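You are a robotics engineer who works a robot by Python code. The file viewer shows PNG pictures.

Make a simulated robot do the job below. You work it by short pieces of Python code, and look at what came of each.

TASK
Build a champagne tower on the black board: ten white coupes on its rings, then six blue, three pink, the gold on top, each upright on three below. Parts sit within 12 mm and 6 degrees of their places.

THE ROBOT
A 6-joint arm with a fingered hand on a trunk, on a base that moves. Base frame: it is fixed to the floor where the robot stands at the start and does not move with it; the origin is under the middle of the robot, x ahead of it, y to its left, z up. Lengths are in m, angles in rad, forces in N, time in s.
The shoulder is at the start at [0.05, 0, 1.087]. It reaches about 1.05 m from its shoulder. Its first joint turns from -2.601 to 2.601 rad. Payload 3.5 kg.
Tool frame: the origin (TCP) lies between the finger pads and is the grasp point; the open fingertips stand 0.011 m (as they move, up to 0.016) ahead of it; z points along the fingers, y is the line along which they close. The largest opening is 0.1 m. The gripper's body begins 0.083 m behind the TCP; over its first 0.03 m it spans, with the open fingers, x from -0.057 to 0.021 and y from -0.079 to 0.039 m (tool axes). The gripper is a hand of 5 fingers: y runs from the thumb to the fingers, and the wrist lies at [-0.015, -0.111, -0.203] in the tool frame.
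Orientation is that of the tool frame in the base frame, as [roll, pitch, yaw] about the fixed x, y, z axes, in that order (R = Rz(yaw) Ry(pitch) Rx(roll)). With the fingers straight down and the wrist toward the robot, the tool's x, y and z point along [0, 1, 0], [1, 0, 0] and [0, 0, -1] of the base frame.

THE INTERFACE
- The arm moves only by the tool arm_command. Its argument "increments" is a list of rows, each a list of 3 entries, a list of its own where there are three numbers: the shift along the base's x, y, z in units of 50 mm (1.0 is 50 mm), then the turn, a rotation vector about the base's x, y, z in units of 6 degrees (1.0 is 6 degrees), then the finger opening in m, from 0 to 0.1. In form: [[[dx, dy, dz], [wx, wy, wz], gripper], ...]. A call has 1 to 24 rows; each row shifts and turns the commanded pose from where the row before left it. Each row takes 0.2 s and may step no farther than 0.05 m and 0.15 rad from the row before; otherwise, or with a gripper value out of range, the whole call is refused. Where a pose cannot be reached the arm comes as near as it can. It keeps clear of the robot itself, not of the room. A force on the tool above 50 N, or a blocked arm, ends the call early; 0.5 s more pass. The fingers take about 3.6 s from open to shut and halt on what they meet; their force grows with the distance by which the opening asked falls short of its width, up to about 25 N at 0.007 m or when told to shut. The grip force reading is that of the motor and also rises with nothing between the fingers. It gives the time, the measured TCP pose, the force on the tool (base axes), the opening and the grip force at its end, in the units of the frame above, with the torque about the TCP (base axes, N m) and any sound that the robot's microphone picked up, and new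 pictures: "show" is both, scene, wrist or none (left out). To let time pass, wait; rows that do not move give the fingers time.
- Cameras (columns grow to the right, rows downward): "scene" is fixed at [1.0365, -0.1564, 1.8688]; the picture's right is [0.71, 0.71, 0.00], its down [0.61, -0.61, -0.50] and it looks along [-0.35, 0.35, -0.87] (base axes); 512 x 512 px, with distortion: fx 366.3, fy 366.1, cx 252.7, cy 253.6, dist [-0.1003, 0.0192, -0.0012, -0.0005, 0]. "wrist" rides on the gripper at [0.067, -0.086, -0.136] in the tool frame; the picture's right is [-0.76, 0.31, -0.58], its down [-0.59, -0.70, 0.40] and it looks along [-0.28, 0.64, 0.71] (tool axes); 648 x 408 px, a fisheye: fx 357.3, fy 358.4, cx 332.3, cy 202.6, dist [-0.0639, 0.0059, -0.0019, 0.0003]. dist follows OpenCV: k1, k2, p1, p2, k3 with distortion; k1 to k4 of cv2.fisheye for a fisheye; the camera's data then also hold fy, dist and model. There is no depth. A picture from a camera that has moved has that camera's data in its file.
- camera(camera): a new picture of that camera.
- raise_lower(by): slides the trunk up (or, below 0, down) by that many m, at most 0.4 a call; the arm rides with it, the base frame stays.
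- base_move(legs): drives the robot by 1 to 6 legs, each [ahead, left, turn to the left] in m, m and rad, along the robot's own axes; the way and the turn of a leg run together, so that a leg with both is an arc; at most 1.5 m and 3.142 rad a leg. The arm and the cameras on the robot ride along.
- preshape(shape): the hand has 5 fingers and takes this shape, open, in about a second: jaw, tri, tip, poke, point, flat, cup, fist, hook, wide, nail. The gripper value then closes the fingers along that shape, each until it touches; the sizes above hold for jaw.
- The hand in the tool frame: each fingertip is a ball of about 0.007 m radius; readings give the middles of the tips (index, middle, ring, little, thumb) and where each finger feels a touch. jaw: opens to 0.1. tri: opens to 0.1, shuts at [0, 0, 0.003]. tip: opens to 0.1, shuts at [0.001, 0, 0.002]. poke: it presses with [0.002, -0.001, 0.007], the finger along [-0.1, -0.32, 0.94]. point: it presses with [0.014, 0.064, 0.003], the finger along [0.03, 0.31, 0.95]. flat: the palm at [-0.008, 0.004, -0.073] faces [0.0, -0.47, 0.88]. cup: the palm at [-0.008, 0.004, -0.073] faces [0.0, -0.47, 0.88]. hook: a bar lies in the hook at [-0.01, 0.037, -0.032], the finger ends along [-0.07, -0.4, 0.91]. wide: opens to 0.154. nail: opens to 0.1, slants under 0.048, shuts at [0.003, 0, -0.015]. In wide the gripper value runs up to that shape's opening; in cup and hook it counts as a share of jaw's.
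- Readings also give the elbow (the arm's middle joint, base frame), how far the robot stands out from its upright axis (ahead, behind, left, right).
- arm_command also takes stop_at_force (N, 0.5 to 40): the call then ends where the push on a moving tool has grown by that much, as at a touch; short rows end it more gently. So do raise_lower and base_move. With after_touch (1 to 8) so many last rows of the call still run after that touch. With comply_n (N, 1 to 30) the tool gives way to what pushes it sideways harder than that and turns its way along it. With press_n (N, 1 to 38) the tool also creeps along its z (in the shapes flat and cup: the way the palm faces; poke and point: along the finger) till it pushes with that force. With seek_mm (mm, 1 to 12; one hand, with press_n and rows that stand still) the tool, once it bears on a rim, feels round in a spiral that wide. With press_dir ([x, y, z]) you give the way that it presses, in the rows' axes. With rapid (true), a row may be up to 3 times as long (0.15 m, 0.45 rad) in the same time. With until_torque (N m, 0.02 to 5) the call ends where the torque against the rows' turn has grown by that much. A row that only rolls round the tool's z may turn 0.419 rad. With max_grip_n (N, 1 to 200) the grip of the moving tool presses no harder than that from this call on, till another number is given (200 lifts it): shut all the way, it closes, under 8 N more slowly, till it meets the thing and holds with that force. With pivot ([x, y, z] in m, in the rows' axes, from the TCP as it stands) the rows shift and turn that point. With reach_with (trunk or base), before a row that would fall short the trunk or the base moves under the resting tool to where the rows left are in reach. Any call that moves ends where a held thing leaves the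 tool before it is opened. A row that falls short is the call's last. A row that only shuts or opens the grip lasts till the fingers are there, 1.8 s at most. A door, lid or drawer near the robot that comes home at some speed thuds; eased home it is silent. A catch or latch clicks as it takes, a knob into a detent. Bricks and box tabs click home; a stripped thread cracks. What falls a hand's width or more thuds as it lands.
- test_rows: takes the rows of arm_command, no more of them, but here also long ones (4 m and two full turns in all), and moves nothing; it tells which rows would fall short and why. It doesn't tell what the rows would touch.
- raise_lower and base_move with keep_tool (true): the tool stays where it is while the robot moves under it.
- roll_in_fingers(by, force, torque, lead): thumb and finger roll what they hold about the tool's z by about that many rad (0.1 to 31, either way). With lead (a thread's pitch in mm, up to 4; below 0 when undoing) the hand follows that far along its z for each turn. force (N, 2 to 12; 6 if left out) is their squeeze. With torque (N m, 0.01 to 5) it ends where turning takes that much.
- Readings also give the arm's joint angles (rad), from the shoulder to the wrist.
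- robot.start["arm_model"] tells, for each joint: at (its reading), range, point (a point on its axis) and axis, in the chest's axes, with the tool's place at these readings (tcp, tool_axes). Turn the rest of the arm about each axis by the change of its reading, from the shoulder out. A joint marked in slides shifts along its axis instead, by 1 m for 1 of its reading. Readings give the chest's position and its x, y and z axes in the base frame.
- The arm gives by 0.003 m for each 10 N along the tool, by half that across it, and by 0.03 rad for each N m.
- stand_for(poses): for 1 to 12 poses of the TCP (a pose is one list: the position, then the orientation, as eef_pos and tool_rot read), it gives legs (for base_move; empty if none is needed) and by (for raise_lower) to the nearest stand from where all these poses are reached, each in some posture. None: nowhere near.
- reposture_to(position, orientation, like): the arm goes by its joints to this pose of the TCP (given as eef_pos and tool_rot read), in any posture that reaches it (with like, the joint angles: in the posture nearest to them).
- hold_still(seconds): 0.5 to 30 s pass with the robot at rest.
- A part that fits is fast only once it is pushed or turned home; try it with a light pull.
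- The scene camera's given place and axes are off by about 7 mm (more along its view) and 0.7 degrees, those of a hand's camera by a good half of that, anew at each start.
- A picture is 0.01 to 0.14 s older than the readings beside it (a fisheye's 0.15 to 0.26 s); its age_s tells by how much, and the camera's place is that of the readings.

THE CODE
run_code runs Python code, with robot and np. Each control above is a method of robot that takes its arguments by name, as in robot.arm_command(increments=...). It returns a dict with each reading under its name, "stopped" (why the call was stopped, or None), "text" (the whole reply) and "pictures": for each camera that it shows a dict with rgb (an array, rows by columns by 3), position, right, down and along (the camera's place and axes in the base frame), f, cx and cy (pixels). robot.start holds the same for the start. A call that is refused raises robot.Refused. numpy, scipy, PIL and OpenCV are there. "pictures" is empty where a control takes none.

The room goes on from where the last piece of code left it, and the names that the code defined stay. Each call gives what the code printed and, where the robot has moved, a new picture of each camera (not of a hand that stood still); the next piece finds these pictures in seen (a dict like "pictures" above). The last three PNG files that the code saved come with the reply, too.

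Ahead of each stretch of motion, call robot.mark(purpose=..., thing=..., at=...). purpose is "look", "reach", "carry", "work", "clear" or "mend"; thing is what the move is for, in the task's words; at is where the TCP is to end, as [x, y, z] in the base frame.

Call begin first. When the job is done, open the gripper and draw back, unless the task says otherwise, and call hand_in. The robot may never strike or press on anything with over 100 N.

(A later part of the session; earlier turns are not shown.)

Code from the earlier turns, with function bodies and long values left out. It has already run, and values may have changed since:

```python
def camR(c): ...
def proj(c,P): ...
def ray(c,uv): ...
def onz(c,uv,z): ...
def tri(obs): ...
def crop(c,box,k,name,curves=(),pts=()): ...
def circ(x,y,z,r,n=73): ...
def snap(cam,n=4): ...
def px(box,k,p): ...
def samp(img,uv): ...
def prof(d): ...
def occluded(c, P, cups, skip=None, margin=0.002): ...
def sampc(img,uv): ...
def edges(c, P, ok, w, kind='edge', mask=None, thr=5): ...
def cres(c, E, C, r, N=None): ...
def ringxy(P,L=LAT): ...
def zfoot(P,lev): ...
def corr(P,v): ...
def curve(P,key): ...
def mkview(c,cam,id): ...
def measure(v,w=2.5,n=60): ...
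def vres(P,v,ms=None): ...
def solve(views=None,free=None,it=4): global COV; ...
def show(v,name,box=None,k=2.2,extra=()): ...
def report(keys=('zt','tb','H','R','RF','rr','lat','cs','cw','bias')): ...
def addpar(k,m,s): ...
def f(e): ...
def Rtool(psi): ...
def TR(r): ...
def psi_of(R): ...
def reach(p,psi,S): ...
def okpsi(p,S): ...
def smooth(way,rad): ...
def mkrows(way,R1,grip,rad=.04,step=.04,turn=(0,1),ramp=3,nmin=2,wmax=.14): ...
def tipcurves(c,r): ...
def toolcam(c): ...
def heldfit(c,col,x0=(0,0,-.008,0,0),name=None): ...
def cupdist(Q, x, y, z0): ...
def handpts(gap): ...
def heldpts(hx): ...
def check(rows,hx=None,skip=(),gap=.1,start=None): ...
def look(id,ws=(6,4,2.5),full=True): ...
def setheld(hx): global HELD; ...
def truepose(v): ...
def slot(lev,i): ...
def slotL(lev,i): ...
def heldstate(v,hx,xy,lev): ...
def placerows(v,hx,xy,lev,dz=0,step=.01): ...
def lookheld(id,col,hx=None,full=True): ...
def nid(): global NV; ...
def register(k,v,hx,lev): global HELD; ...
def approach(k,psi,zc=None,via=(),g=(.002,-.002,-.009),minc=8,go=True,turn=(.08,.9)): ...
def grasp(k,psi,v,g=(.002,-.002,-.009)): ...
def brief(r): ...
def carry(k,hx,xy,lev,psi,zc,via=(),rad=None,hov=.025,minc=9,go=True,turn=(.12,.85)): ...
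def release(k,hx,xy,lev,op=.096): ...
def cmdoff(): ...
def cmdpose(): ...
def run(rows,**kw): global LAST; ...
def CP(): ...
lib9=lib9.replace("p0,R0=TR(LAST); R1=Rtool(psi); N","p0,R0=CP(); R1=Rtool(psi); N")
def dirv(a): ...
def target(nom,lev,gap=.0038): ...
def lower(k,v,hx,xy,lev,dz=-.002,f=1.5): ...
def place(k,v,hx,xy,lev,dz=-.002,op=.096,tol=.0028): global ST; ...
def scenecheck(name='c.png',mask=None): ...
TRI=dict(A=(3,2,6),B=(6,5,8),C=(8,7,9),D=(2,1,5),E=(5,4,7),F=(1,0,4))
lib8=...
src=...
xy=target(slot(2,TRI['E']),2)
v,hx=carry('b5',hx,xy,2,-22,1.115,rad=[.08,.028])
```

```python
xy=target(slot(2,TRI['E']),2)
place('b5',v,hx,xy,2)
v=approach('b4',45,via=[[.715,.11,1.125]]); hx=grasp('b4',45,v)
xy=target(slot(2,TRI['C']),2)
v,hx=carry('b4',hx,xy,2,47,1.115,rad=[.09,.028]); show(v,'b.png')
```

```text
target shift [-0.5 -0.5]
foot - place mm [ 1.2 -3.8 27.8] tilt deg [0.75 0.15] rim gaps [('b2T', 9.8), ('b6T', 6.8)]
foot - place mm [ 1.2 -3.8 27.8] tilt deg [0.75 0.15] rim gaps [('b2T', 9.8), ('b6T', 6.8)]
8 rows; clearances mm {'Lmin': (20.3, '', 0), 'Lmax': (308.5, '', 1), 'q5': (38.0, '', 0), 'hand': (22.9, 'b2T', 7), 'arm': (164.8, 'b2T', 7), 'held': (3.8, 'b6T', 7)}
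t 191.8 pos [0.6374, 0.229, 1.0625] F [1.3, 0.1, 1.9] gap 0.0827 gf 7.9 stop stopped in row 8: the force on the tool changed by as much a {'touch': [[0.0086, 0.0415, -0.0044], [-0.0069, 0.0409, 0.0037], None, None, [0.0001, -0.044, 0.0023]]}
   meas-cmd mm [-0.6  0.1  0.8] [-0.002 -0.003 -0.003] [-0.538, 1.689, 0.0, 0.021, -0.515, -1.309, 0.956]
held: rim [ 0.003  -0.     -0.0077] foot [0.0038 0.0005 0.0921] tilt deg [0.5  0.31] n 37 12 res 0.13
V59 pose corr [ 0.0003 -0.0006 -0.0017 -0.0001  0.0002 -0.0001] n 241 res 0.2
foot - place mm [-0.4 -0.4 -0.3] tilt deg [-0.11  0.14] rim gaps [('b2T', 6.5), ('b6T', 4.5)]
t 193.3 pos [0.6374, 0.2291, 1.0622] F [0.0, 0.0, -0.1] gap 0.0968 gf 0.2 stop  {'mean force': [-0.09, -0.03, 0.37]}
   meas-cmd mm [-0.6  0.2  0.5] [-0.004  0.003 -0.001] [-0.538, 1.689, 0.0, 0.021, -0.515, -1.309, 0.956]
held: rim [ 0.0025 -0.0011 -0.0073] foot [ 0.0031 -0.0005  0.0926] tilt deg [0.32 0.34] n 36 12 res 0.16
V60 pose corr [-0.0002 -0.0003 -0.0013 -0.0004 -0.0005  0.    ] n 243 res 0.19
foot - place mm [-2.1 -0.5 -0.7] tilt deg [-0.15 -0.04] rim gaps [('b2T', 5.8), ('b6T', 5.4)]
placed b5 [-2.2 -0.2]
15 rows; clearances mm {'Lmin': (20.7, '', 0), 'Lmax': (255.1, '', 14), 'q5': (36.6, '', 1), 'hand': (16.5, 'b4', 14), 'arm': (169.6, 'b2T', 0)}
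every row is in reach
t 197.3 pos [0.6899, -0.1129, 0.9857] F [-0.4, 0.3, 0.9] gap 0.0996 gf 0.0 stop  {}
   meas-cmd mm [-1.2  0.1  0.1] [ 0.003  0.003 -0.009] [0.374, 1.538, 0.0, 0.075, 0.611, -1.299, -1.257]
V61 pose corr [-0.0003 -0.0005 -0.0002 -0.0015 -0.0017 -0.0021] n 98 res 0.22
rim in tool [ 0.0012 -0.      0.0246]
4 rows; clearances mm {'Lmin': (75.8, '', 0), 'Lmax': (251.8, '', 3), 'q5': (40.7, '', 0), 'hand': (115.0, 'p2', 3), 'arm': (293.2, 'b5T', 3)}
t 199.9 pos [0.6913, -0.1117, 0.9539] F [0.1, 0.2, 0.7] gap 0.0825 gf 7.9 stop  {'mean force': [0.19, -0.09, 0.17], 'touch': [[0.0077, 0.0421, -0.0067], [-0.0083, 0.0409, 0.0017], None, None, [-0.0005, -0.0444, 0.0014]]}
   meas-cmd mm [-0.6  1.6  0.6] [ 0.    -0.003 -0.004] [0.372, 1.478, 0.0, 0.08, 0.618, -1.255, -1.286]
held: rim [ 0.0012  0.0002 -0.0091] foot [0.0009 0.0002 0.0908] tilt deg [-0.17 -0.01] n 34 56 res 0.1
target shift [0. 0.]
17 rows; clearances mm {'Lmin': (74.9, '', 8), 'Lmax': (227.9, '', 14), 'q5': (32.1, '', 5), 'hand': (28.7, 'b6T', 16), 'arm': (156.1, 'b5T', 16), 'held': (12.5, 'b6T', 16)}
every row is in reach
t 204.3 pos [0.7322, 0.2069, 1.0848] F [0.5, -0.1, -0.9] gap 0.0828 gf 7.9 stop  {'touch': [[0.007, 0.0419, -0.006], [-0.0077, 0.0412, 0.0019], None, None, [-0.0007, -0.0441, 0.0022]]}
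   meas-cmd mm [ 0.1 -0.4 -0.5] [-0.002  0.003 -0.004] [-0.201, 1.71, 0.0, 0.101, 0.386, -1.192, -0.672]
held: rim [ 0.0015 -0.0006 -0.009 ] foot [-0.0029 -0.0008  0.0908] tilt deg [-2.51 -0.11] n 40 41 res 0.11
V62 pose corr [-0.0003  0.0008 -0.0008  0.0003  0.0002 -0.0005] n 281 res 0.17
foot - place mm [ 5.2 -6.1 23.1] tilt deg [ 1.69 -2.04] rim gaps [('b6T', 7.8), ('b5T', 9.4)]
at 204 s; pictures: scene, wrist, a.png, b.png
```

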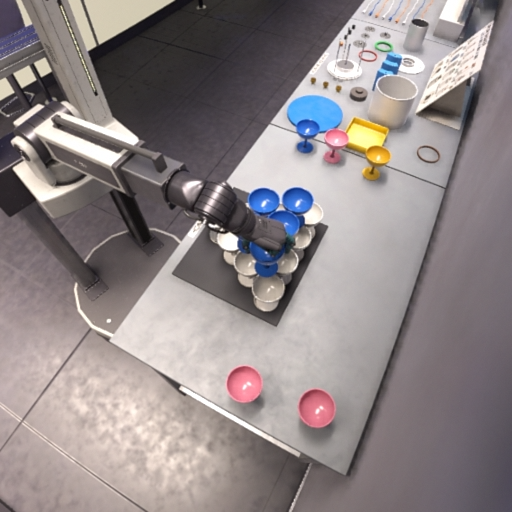

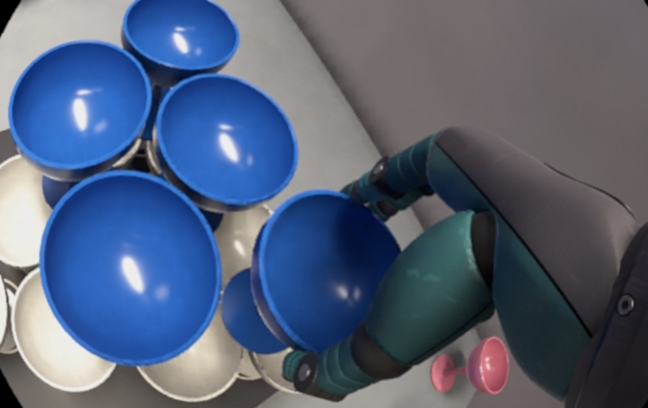

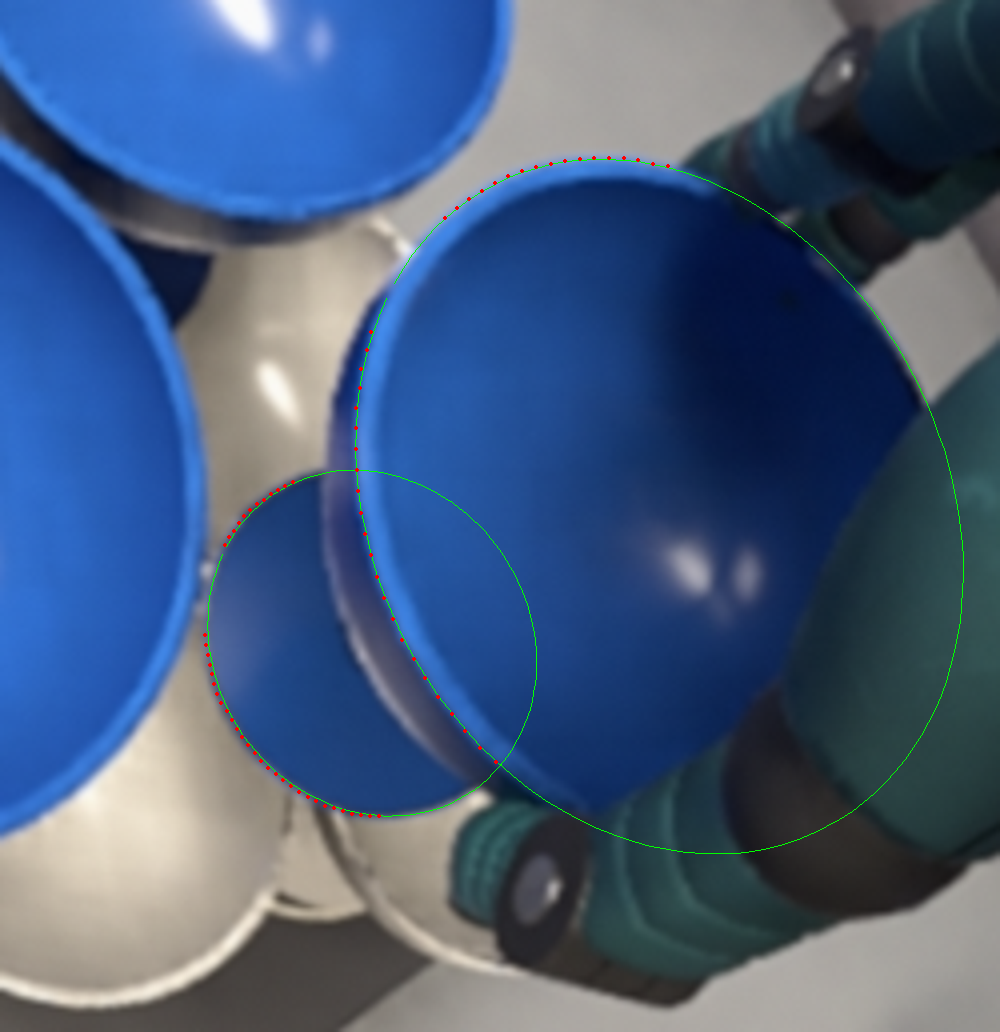

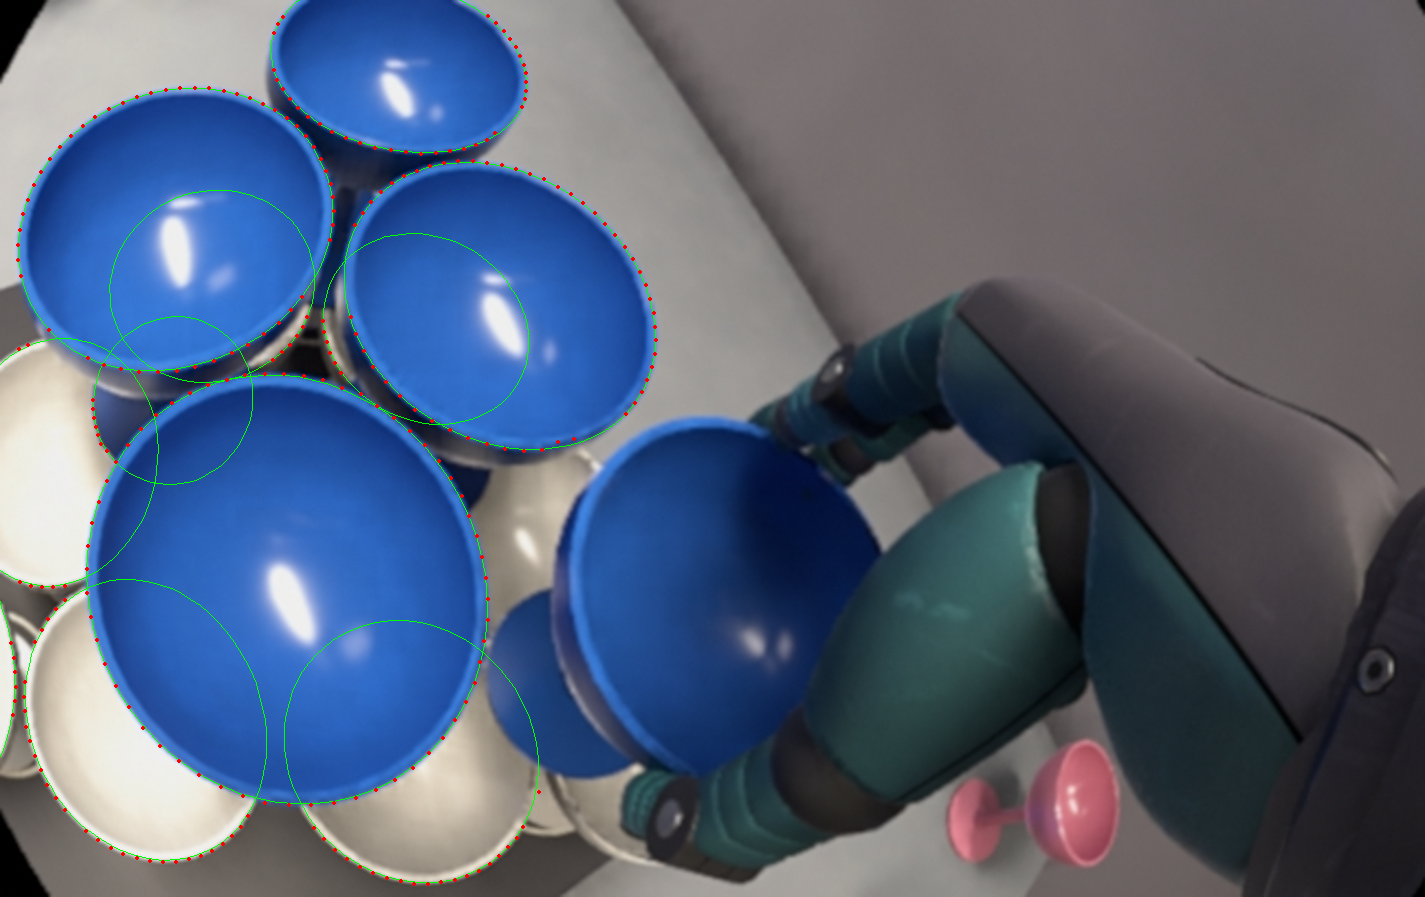

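```python
xy=target(slot(2,TRI['C']),2)
place('b4',v,hx,xy,2)
v=approach('b1',-25,zc=1.13,via=[[.57,.49,1.13]]); s=scenecheck(); hx=grasp('b1',-25,v)
xy=target(slot(2,TRI['F']),2)
v,hx=carry('b1',hx,xy,2,-65,1.112,via=[[.50,.36,1.112]],rad=[.13,.07,.025],turn=(.2,.92)); show(v,'b.png')
```

```text
target shift [0. 0.]
foot - place mm [ 5.2 -6.1 23.1] tilt deg [ 1.69 -2.04] rim gaps [('b6T', 7.8), ('b5T', 9.4)]
foot - place mm [ 5.2 -6.1 23.1] tilt deg [ 1.69 -2.04] rim gaps [('b6T', 7.8), ('b5T', 9.4)]
8 rows; clearances mm {'Lmin': (98.0, '', 7), 'Lmax': (231.4, '', 1), 'q5': (46.5, '', 1), 'hand': (21.0, 'b6T', 2), 'arm': (139.8, 'b5T', 7), 'held': (4.8, 'b6T', 7)}
t 206.7 pos [0.7301, 0.2103, 1.0605] F [-0.5, 0.2, 0.5] gap 0.0828 gf 8.2 stop stopped in row 8: the force on the tool changed by as much a {'touch': [[0.0074, 0.0418, -0.0059], [-0.007, 0.0411, 0.0021], None, None, [-0.0007, -0.0442, 0.0018]]}
   meas-cmd mm [ 0.3 -0.1 -0.7] [-0.004 -0.002 -0.004] [-0.195, 1.667, 0.0, 0.099, 0.428, -1.169, -0.684]
held: rim [ 0.0013 -0.0005 -0.0093] foot [-0.0029 -0.0008  0.0905] tilt deg [-2.42 -0.17] n 40 16 res 0.1
V63 pose corr [-0.     -0.0004 -0.0001 -0.0004 -0.0011  0.0004] n 241 res 0.2
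foot - place mm [ 0.6 -0.1 -0.2] tilt deg [ 0.14 -0.14] rim gaps [('b6T', 4.6), ('b5T', 6.9)]
t 208.2 pos [0.7295, 0.2097, 1.0605] F [-0.9, 0.6, -0.3] gap 0.0975 gf 0.1 stop  {'mean force': [-0.03, -0.15, 0.08]}
   meas-cmd mm [-0.2 -0.7 -0.7] [-0.009 -0.005 -0.006] [-0.194, 1.667, 0.0, 0.099, 0.428, -1.169, -0.686]
held: rim [ 0.0013 -0.0007 -0.0094] foot [-0.0028 -0.0008  0.0904] tilt deg [-2.37 -0.08] n 40 16 res 0.07
V64 pose corr [-0.0006  0.0001 -0.0003  0.0002 -0.0007  0.0005] n 242 res 0.18
foot - place mm [ 0.6 -0.9 -0.2] tilt deg [ 0.12 -0.05] rim gaps [('b6T', 5.5), ('b5T', 7.1)]
placed b4 [ 0.4 -0.8]
21 rows; clearances mm {'Lmin': (68.4, '', 6), 'Lmax': (10.0, '', 20), 'q5': (18.0, '', 17), 'hand': (16.5, 'b1', 20), 'arm': (142.6, 'b5T', 0)}
every row is in reach
t 213.1 pos [0.4318, 0.7381, 0.9839] F [0.8, -0.5, 0.3] gap 0.1003 gf 0.0 stop  {}
   meas-cmd mm [-1.5  0.2 -1.8] [ 0.001  0.004 -0.001] [-1.292, 1.548, 0.0, 0.318, -0.639, -1.641, 1.716]
V65 pose corr [ 0.0006 -0.0008  0.0006 -0.0017 -0.0012 -0.0001] n 201 res 0.31
rim in tool [0.003  0.0018 0.0223]
scene - model mm {'p1': [0.3, -1.6], 'g': [-0.0, -1.0], 'p2': [-0.1, -0.2], 'p3': [-0.3, -0.1], 'w2T': [-0.5, 1.3], 'w9T': [0.6, 0.2], 'w8T': [0.2, -0.5], 'w6T': [-0.8, -0.6], 'w7T': [-0.8, 0.2], 'w10T': [-0.1, 0.1], 'b3T': [-0.3, -0.4], 'b2T': [-0.4, -0.9], 'b6T': [0.1, -0.5], 'b5T': [0.2, -0.1], 'b4T': [0.0, 0.6]}
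4 rows; clearances mm {'Lmin': (319.0, '', 0), 'Lmax': (10.1, '', 3), 'q5': (21.2, '', 0), 'hand': (21.0, 'p1', 2), 'arm': (223.4, 'p1', 3)}
t 215.6 pos [0.434, 0.7361, 0.9537] F [0.5, 0.5, 0.3] gap 0.082 gf 7.5 stop  {'mean force': [-0.03, 0.06, 0.16], 'touch': [[0.0085, 0.0421, -0.0054], [-0.0075, 0.0394, 0.0019], None, None, [-0.0011, -0.0446, 0.0014]]}
   meas-cmd mm [-0.4 -1.5 -0.9] [-0.004 -0.002  0.002] [-1.288, 1.508, 0.0, 0.321, -0.637, -1.613, 1.731]
held: rim [ 0.0036 -0.0014 -0.0096] foot [ 0.0026 -0.0029  0.0904] tilt deg [-0.59 -0.87] n 39 55 res 0.11
target shift [-1.8  0.4]
22 rows; clearances mm {'Lmin': (35.4, '', 21), 'Lmax': (9.0, '', 0), 'q5': (3.3, '', 17), 'hand': (21.9, 'b5T', 21), 'arm': (189.0, 'b2T', 21), 'held': (10.7, 'b5T', 21)}
every row is in reach
t 220.4 pos [0.5419, 0.2485, 1.0853] F [0.4, 0.5, -0.6] gap 0.083 gf 7.6 stop  {'touch': [[0.0093, 0.0416, -0.0054], [-0.0081, 0.0402, 0.0017], None, None, [0.0011, -0.0445, 0.0009]]}
   meas-cmd mm [-1.1 -0.2  0.1] [-0.001 -0.006  0.002] [-0.737, 1.728, 0.0, 0.033, -0.646, -1.874, 1.716]
held: rim [ 0.004  -0.0014 -0.0095] foot [-0.0004 -0.0027  0.0903] tilt deg [-2.52 -0.76] n 42 52 res 0.18
V67 pose corr [-0.0005 -0.0009  0.001  -0.0016  0.      0.0001] n 293 res 0.17
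foot - place mm [-10.   -2.6  25.5] tilt deg [-2.61 -0.42] rim gaps [('b2T', 9.4), ('b5T', 8.7)]
at 220 s; pictures: scene, wrist, c.png, a.png, b.png
```

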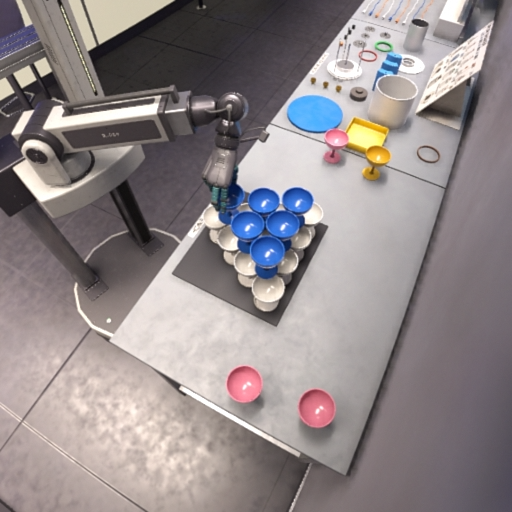

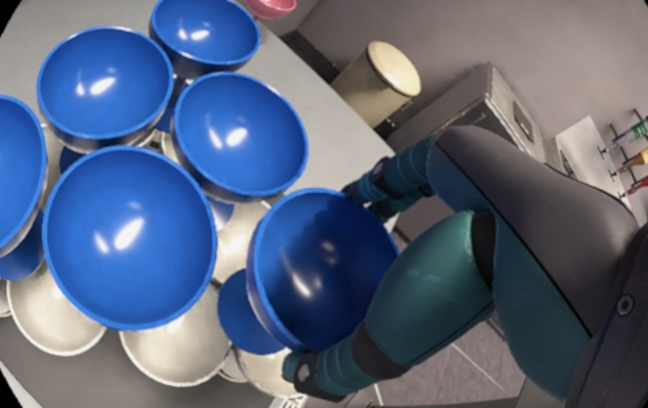

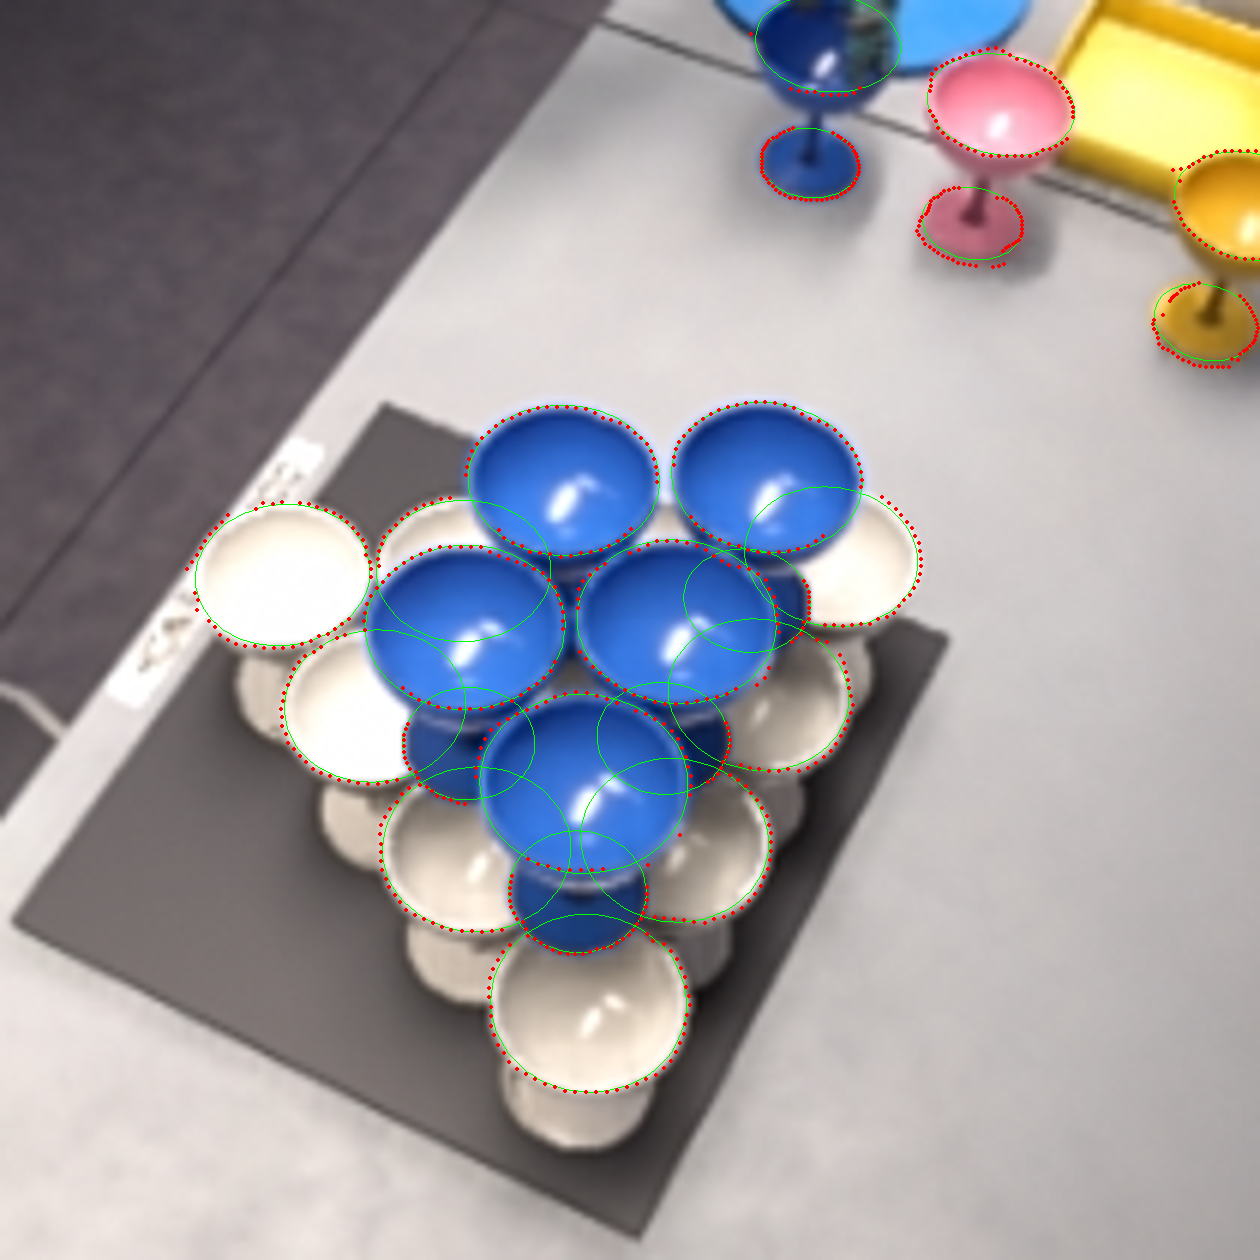

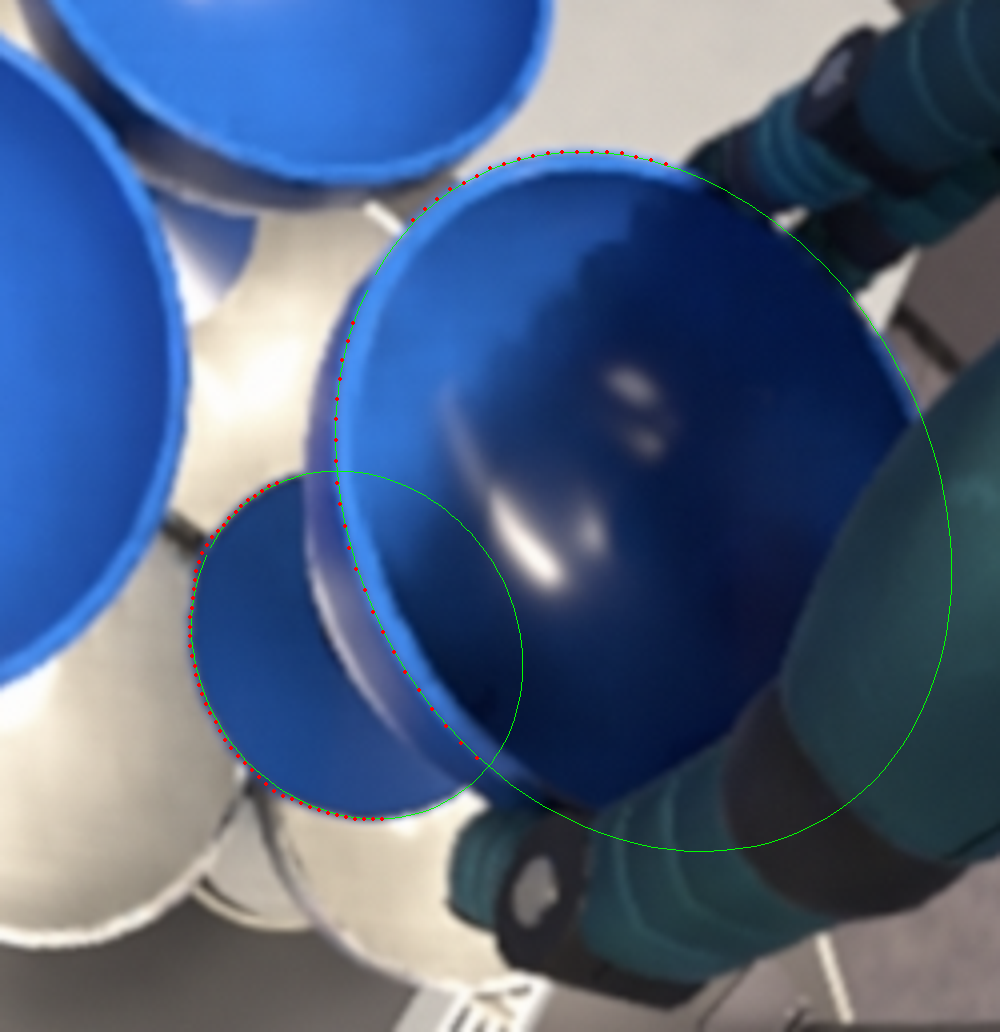

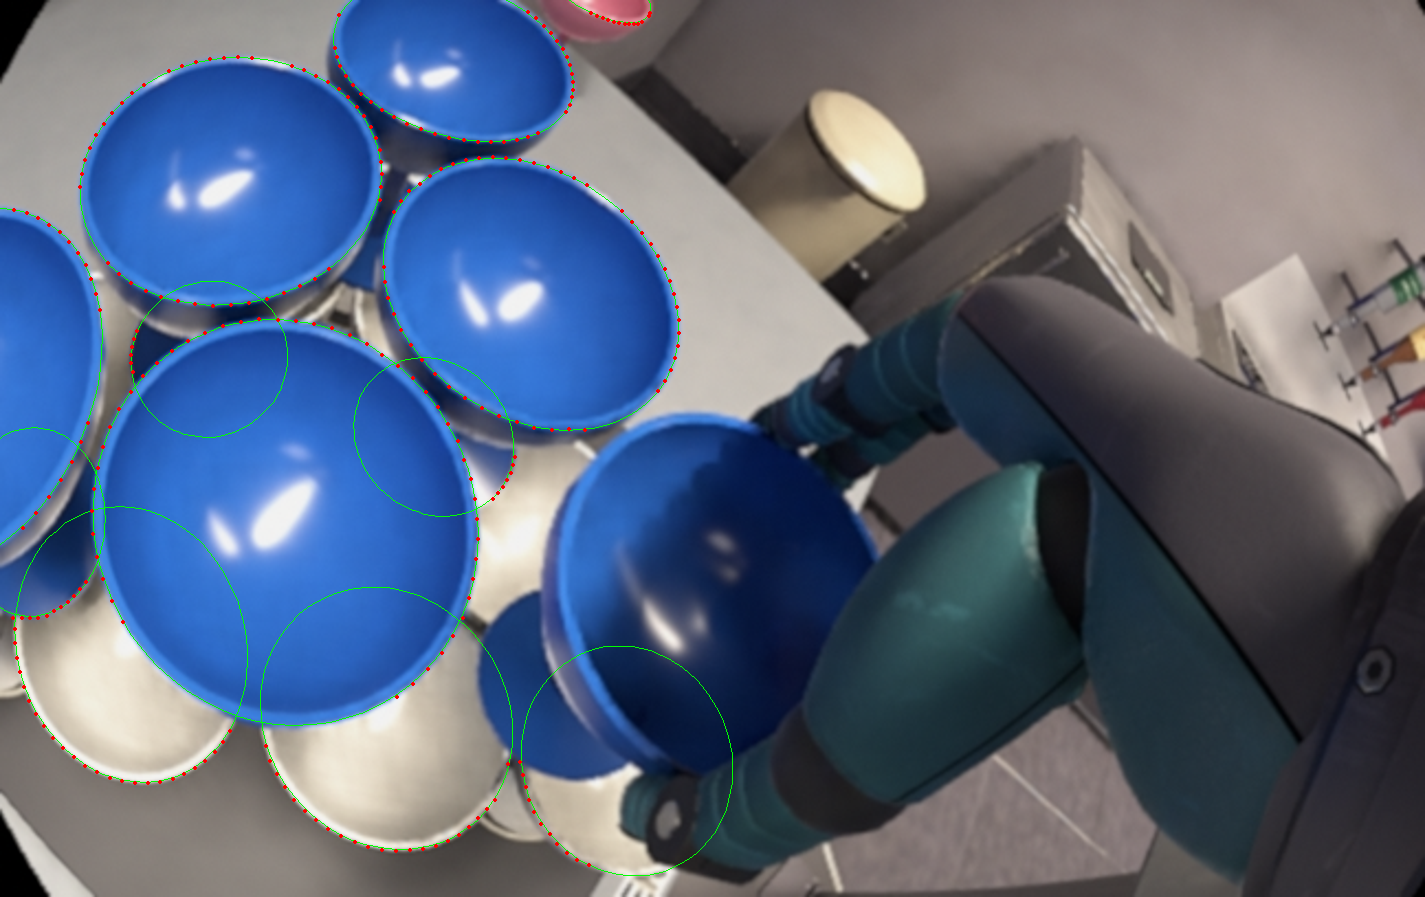

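```python
xy=target(slot(2,TRI['F']),2)
place('b1',v,hx,xy,2)
T3=dict(P='ABD',Q='BCE',R='DEF'); T3={k:tuple(TRI[c_] for c_ in s_) for k,s_ in T3.items()}
FK='p'
v=approach('p1',38,zc=1.118,via=[[.55,.46,1.12]],turn=(.05,.9)); show(v,'c.png'); hx=grasp('p1',38,v)
xy=slot(3,T3['P'])+[-.0005,0]; print(xy)
v,hx=carry('p1',hx,xy,3,25,1.215,via=[[.61,.52,1.215]],z1=1.13,rad=[.12,.09,.028]); show(v,'b.png')
```

```text
target shift [-1.7  0.4]
foot - place mm [-10.1  -2.5  25.5] tilt deg [-2.61 -0.42] rim gaps [('b2T', 9.4), ('b5T', 8.7)]
foot - place mm [-10.1  -2.5  25.5] tilt deg [-2.61 -0.42] rim gaps [('b2T', 9.4), ('b5T', 8.7)]
8 rows; clearances mm {'Lmin': (28.2, '', 7), 'Lmax': (296.3, '', 0), 'q5': (7.7, '', 0), 'hand': (13.1, 'b5T', 3), 'arm': (172.0, 'b2T', 7), 'held': (2.3, 'b5T', 7)}
t 222.7 pos [0.547, 0.2508, 1.0606] F [0.9, 0.2, 0.4] gap 0.0817 gf 8.3 stop stopped in row 8: the force on the tool changed by as much a {'touch': [[0.0089, 0.0413, -0.0063], [-0.008, 0.0395, 0.0025], None, None, [-0.0009, -0.0438, 0.0013]]}
   meas-cmd mm [-0.3  0.1  0. ] [-0.005 -0.005  0.007] [-0.744, 1.677, 0.0, 0.028, -0.656, -1.806, 1.775]
held: rim [ 0.0035 -0.0007 -0.0096] foot [-0.0007 -0.0022  0.0902] tilt deg [-2.44 -0.89] n 41 26 res 0.13
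V68 pose corr [-0.     -0.0005 -0.0012 -0.0008  0.0006 -0.001 ] n 281 res 0.21
foot - place mm [-0.4  0.5 -0.2] tilt deg [-0.04  0.11] rim gaps [('b2T', 4.3), ('b5T', 4.2)]
t 224.2 pos [0.547, 0.2509, 1.0606] F [-0.5, 0.0, -0.7] gap 0.0979 gf 0.1 stop  {'mean force': [-0.05, -0.15, 0.02]}
   meas-cmd mm [-0.3  0.1 -0. ] [-0.006  0.007 -0.003] [-0.744, 1.677, 0.0, 0.028, -0.656, -1.806, 1.775]
held: rim [ 0.0034 -0.0008 -0.0095] foot [-0.0009 -0.0021  0.0903] tilt deg [-2.48 -0.74] n 40 26 res 0.13
V69 pose corr [-0.0002 -0.0004 -0.0013 -0.0011  0.0005 -0.001 ] n 274 res 0.2
foot - place mm [-0.8  0.3 -0.4] tilt deg [-0.02 -0.01] rim gaps [('b2T', 4.5), ('b5T', 4.6)]
placed b1 [-0.8  0.5]
18 rows; clearances mm {'Lmin': (29.0, '', 0), 'Lmax': (33.4, '', 17), 'q5': (8.8, '', 1), 'hand': (12.8, 'b5T', 0), 'arm': (175.8, 'b2T', 0)}
every row is in reach
t 228.2 pos [0.5444, 0.7677, 0.9865] F [-1.0, 0.5, -0.4] gap 0.1001 gf 0.1 stop  {}
   meas-cmd mm [ 1.4 -2.9  0.4] [-0.005 -0.005  0.006] [-1.084, 1.548, 0.0, 0.295, -0.302, -0.967, 0.518]
V70 pose corr [ 0.0001  0.0001  0.0008 -0.0002  0.0005 -0.0002] n 84 res 0.34
rim in tool [0.0063 0.0001 0.0258]
4 rows; clearances mm {'Lmin': (297.1, '', 0), 'Lmax': (32.2, '', 3), 'q5': (59.4, '', 0), 'hand': (49.3, 'g', 3), 'arm': (172.0, 'b1T', 3)}
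t 230.8 pos [0.5432, 0.7712, 0.954] F [-0.7, -0.2, 0.3] gap 0.0845 gf 8.2 stop  {'mean force': [-0.1, -0.11, 0.1], 'touch': [[0.0081, 0.0426, -0.0071], [-0.0075, 0.0411, 0.002], None, None, [0.0003, -0.0448, 0.0021]]}
   meas-cmd mm [ 1.2 -1.   0.8] [-0.003  0.001 -0.002] [-1.089, 1.506, 0.0, 0.298, -0.314, -0.927, 0.541]
held: rim [ 0.0026 -0.     -0.0099] foot [ 0.0027 -0.      0.09  ] tilt deg [ 0.06 -0.01] n 39 61 res 0.1
[0.6636 0.3353]
22 rows; clearances mm {'Lmin': (88.2, '', 21), 'Lmax': (32.1, '', 0), 'q5': (40.4, '', 17), 'hand': (55.1, 'g', 0), 'arm': (172.8, 'b1T', 0), 'held': (25.0, 'b3T', 21)}
every row is in reach
t 235.5 pos [0.6643, 0.332, 1.1838] F [-0.1, 0.1, -0.5] gap 0.0831 gf 7.8 stop  {'touch': [[0.0084, 0.0418, -0.0052], [-0.0069, 0.04, 0.0022], None, None, [0.0011, -0.0437, 0.0024]]}
   meas-cmd mm [-0.4 -1.1 -1.1] [-0.003 -0.005  0.005] [-0.525, 1.892, 0.0, 0.087, -0.054, -1.25, 0.093]
held: rim [ 0.0024 -0.0003 -0.0109] foot [ 0.0013 -0.0019  0.0891] tilt deg [-0.66 -0.89] n 40 55 res 0.14
V71 pose corr [-0.0004 -0.0002  0.0011  0.001   0.0012  0.0011] n 171 res 0.25
foot - place mm [-1.5 -1.8 26.4] tilt deg [-0.64 -0.72] rim gaps []
at 236 s; pictures: scene, wrist, c.png, a.png, b.png
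```

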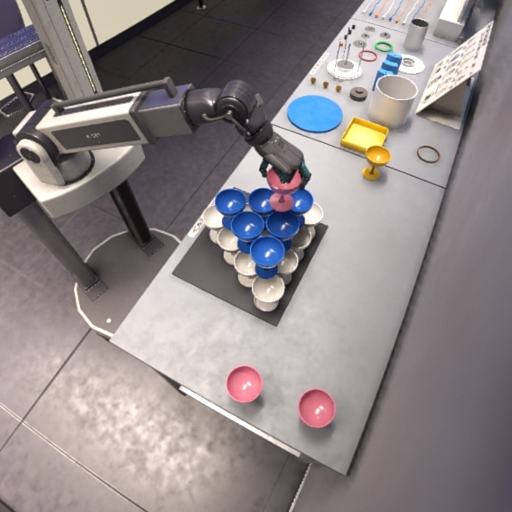

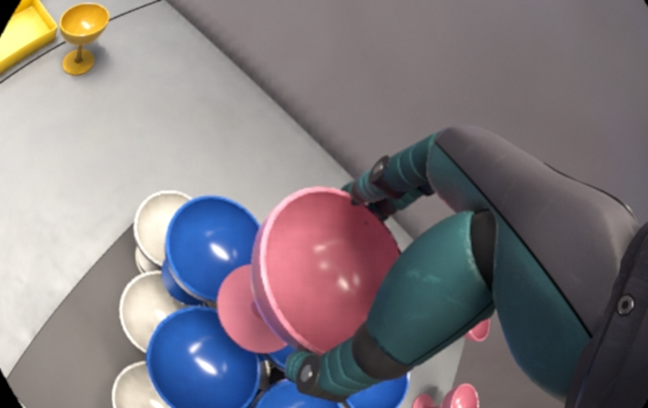

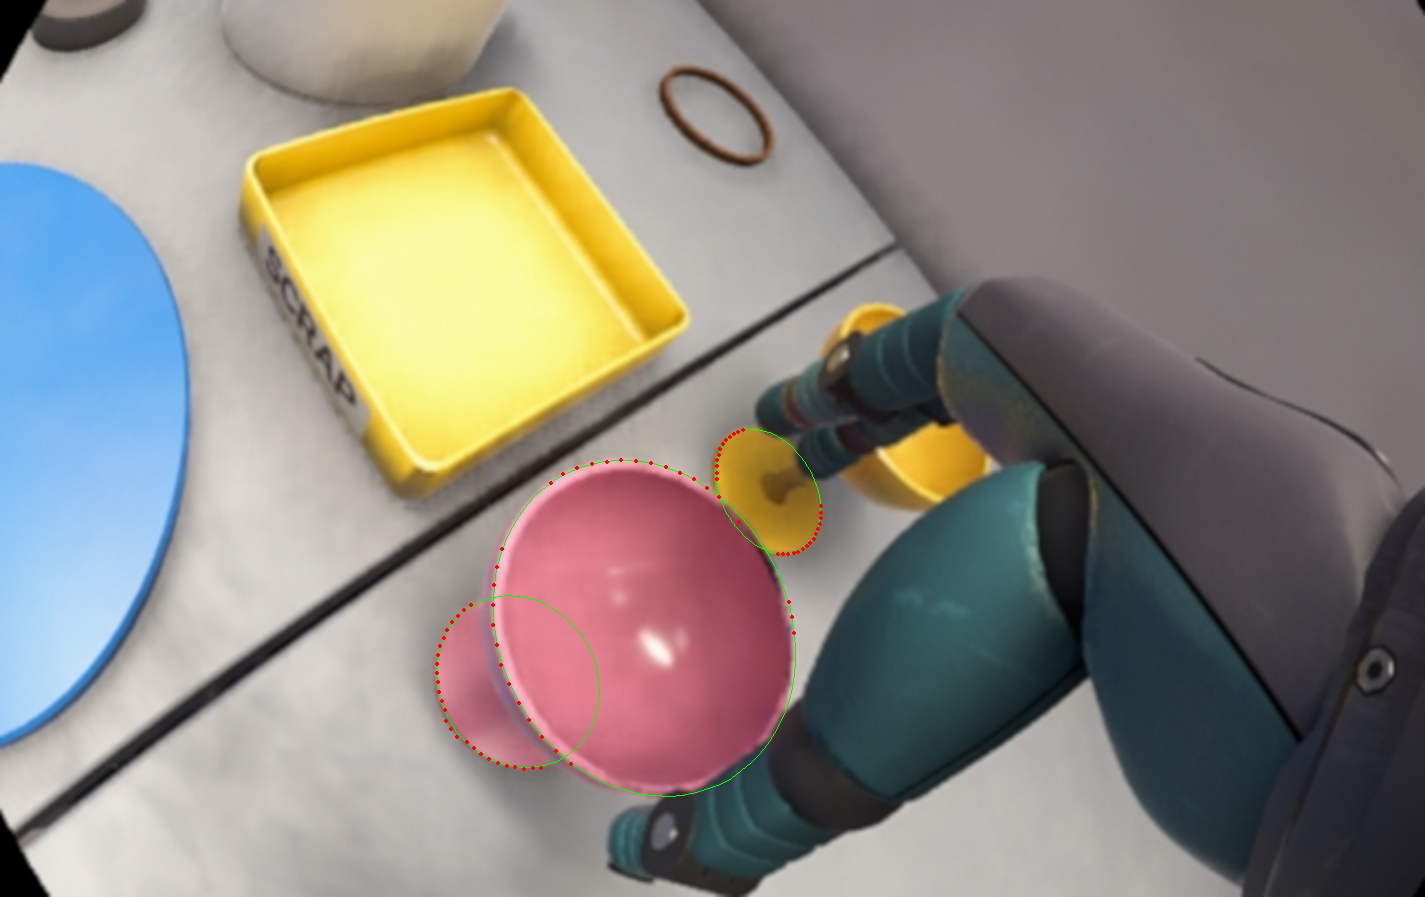

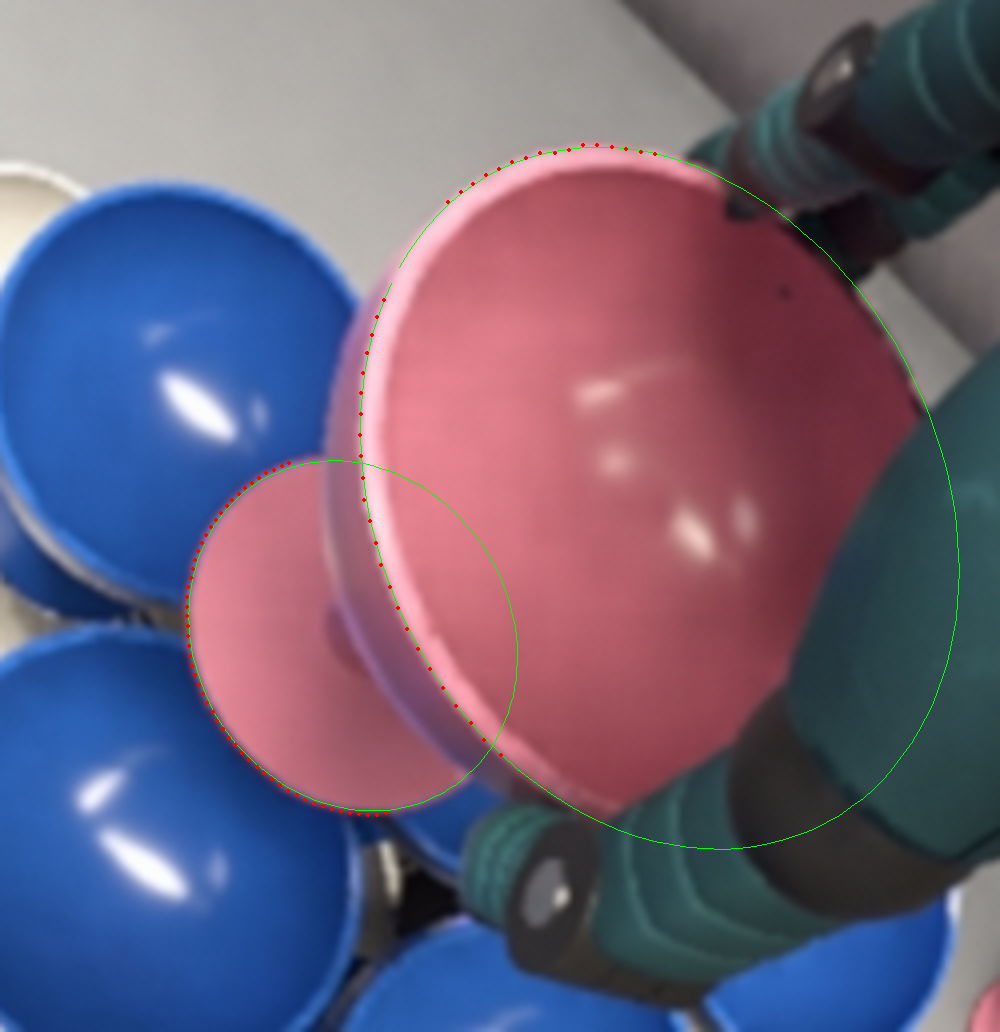

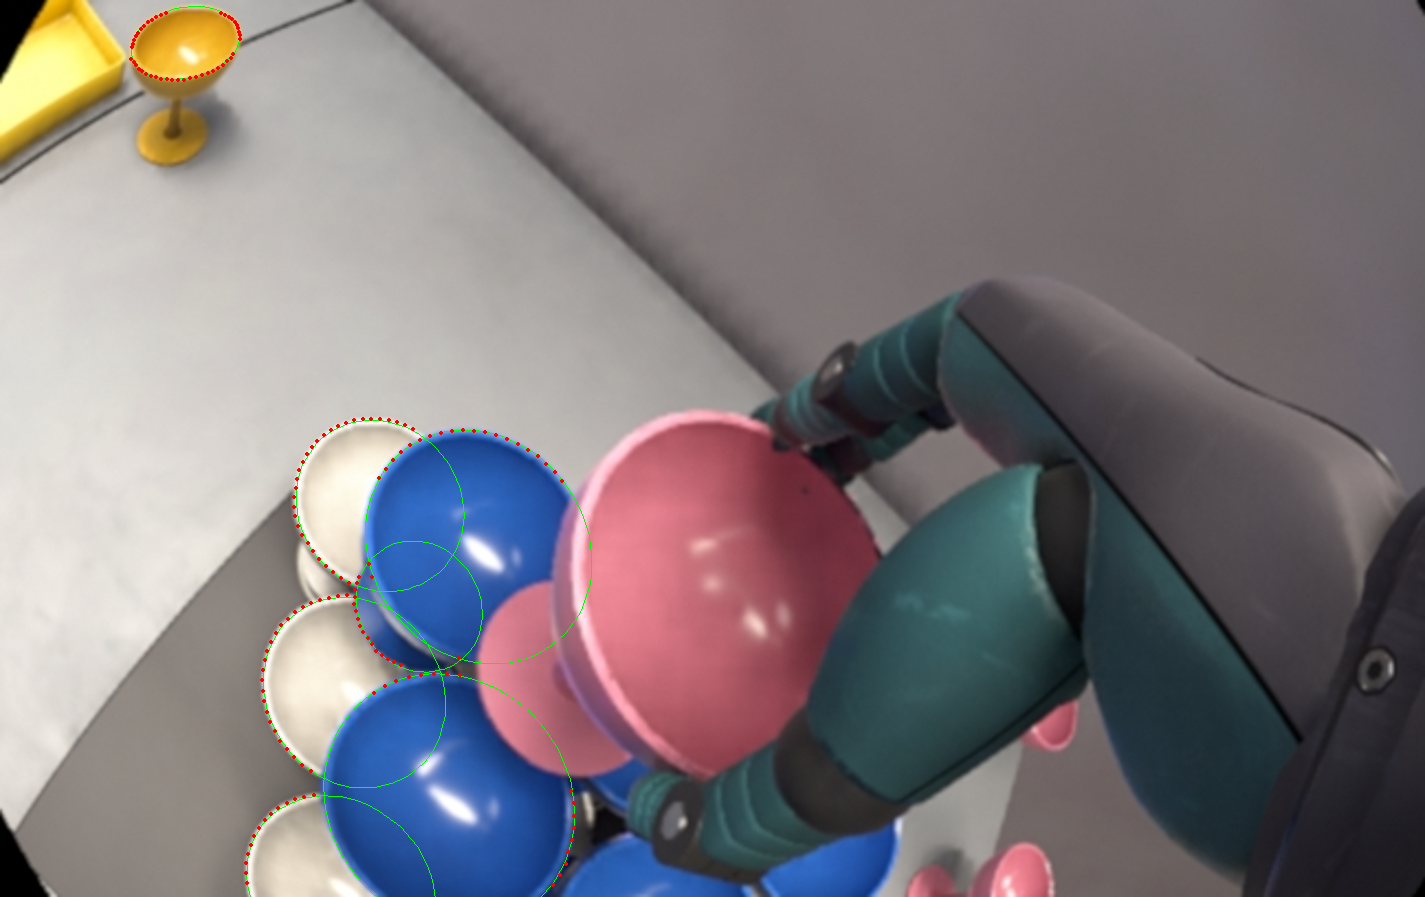

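```python
v,hx,e,tilt=lower('p1',v,hx,xy,3,dz=-.001,f=1.3); show(v,'b.png')
```

```text
foot - place mm [-1.5 -1.8 26.4] tilt deg [-0.64 -0.72] rim gaps []
foot - place mm [-1.5 -1.8 26.4] tilt deg [-0.64 -0.72] rim gaps []
8 rows; clearances mm {'Lmin': (75.5, '', 7), 'Lmax': (244.9, '', 0), 'q5': (43.3, '', 0), 'hand': (176.9, 'w3T', 7), 'arm': (256.1, 'w6T', 7), 'held': (98.1, 'w3T', 7)}
t 237.7 pos [0.6668, 0.3343, 1.1611] F [-0.4, -0.4, 0.5] gap 0.0833 gf 8.0 stop stopped in row 8: the force on the tool changed by as much a {'touch': [[0.0081, 0.0424, -0.007], [-0.0073, 0.0412, 0.0009], None, None, [0.0016, -0.0433, 0.0014]]}
   meas-cmd mm [1.6 0.7 0.2] [-0.005  0.     0.001] [-0.524, 1.852, 0.0, 0.08, -0.047, -1.196, 0.096]
held: rim [ 0.0031 -0.0005 -0.011 ] foot [ 0.0022 -0.002   0.089 ] tilt deg [-0.52 -0.91] n 41 55 res 0.11
V72 pose corr [-0.0001  0.0007 -0.0007  0.0006  0.001   0.0004] n 202 res 0.25
foot - place mm [-0.5  1.1  1.6] tilt deg [-0.29  0.  ] rim gaps []
at 238 s; pictures: scene, wrist, a.png, b.png
```

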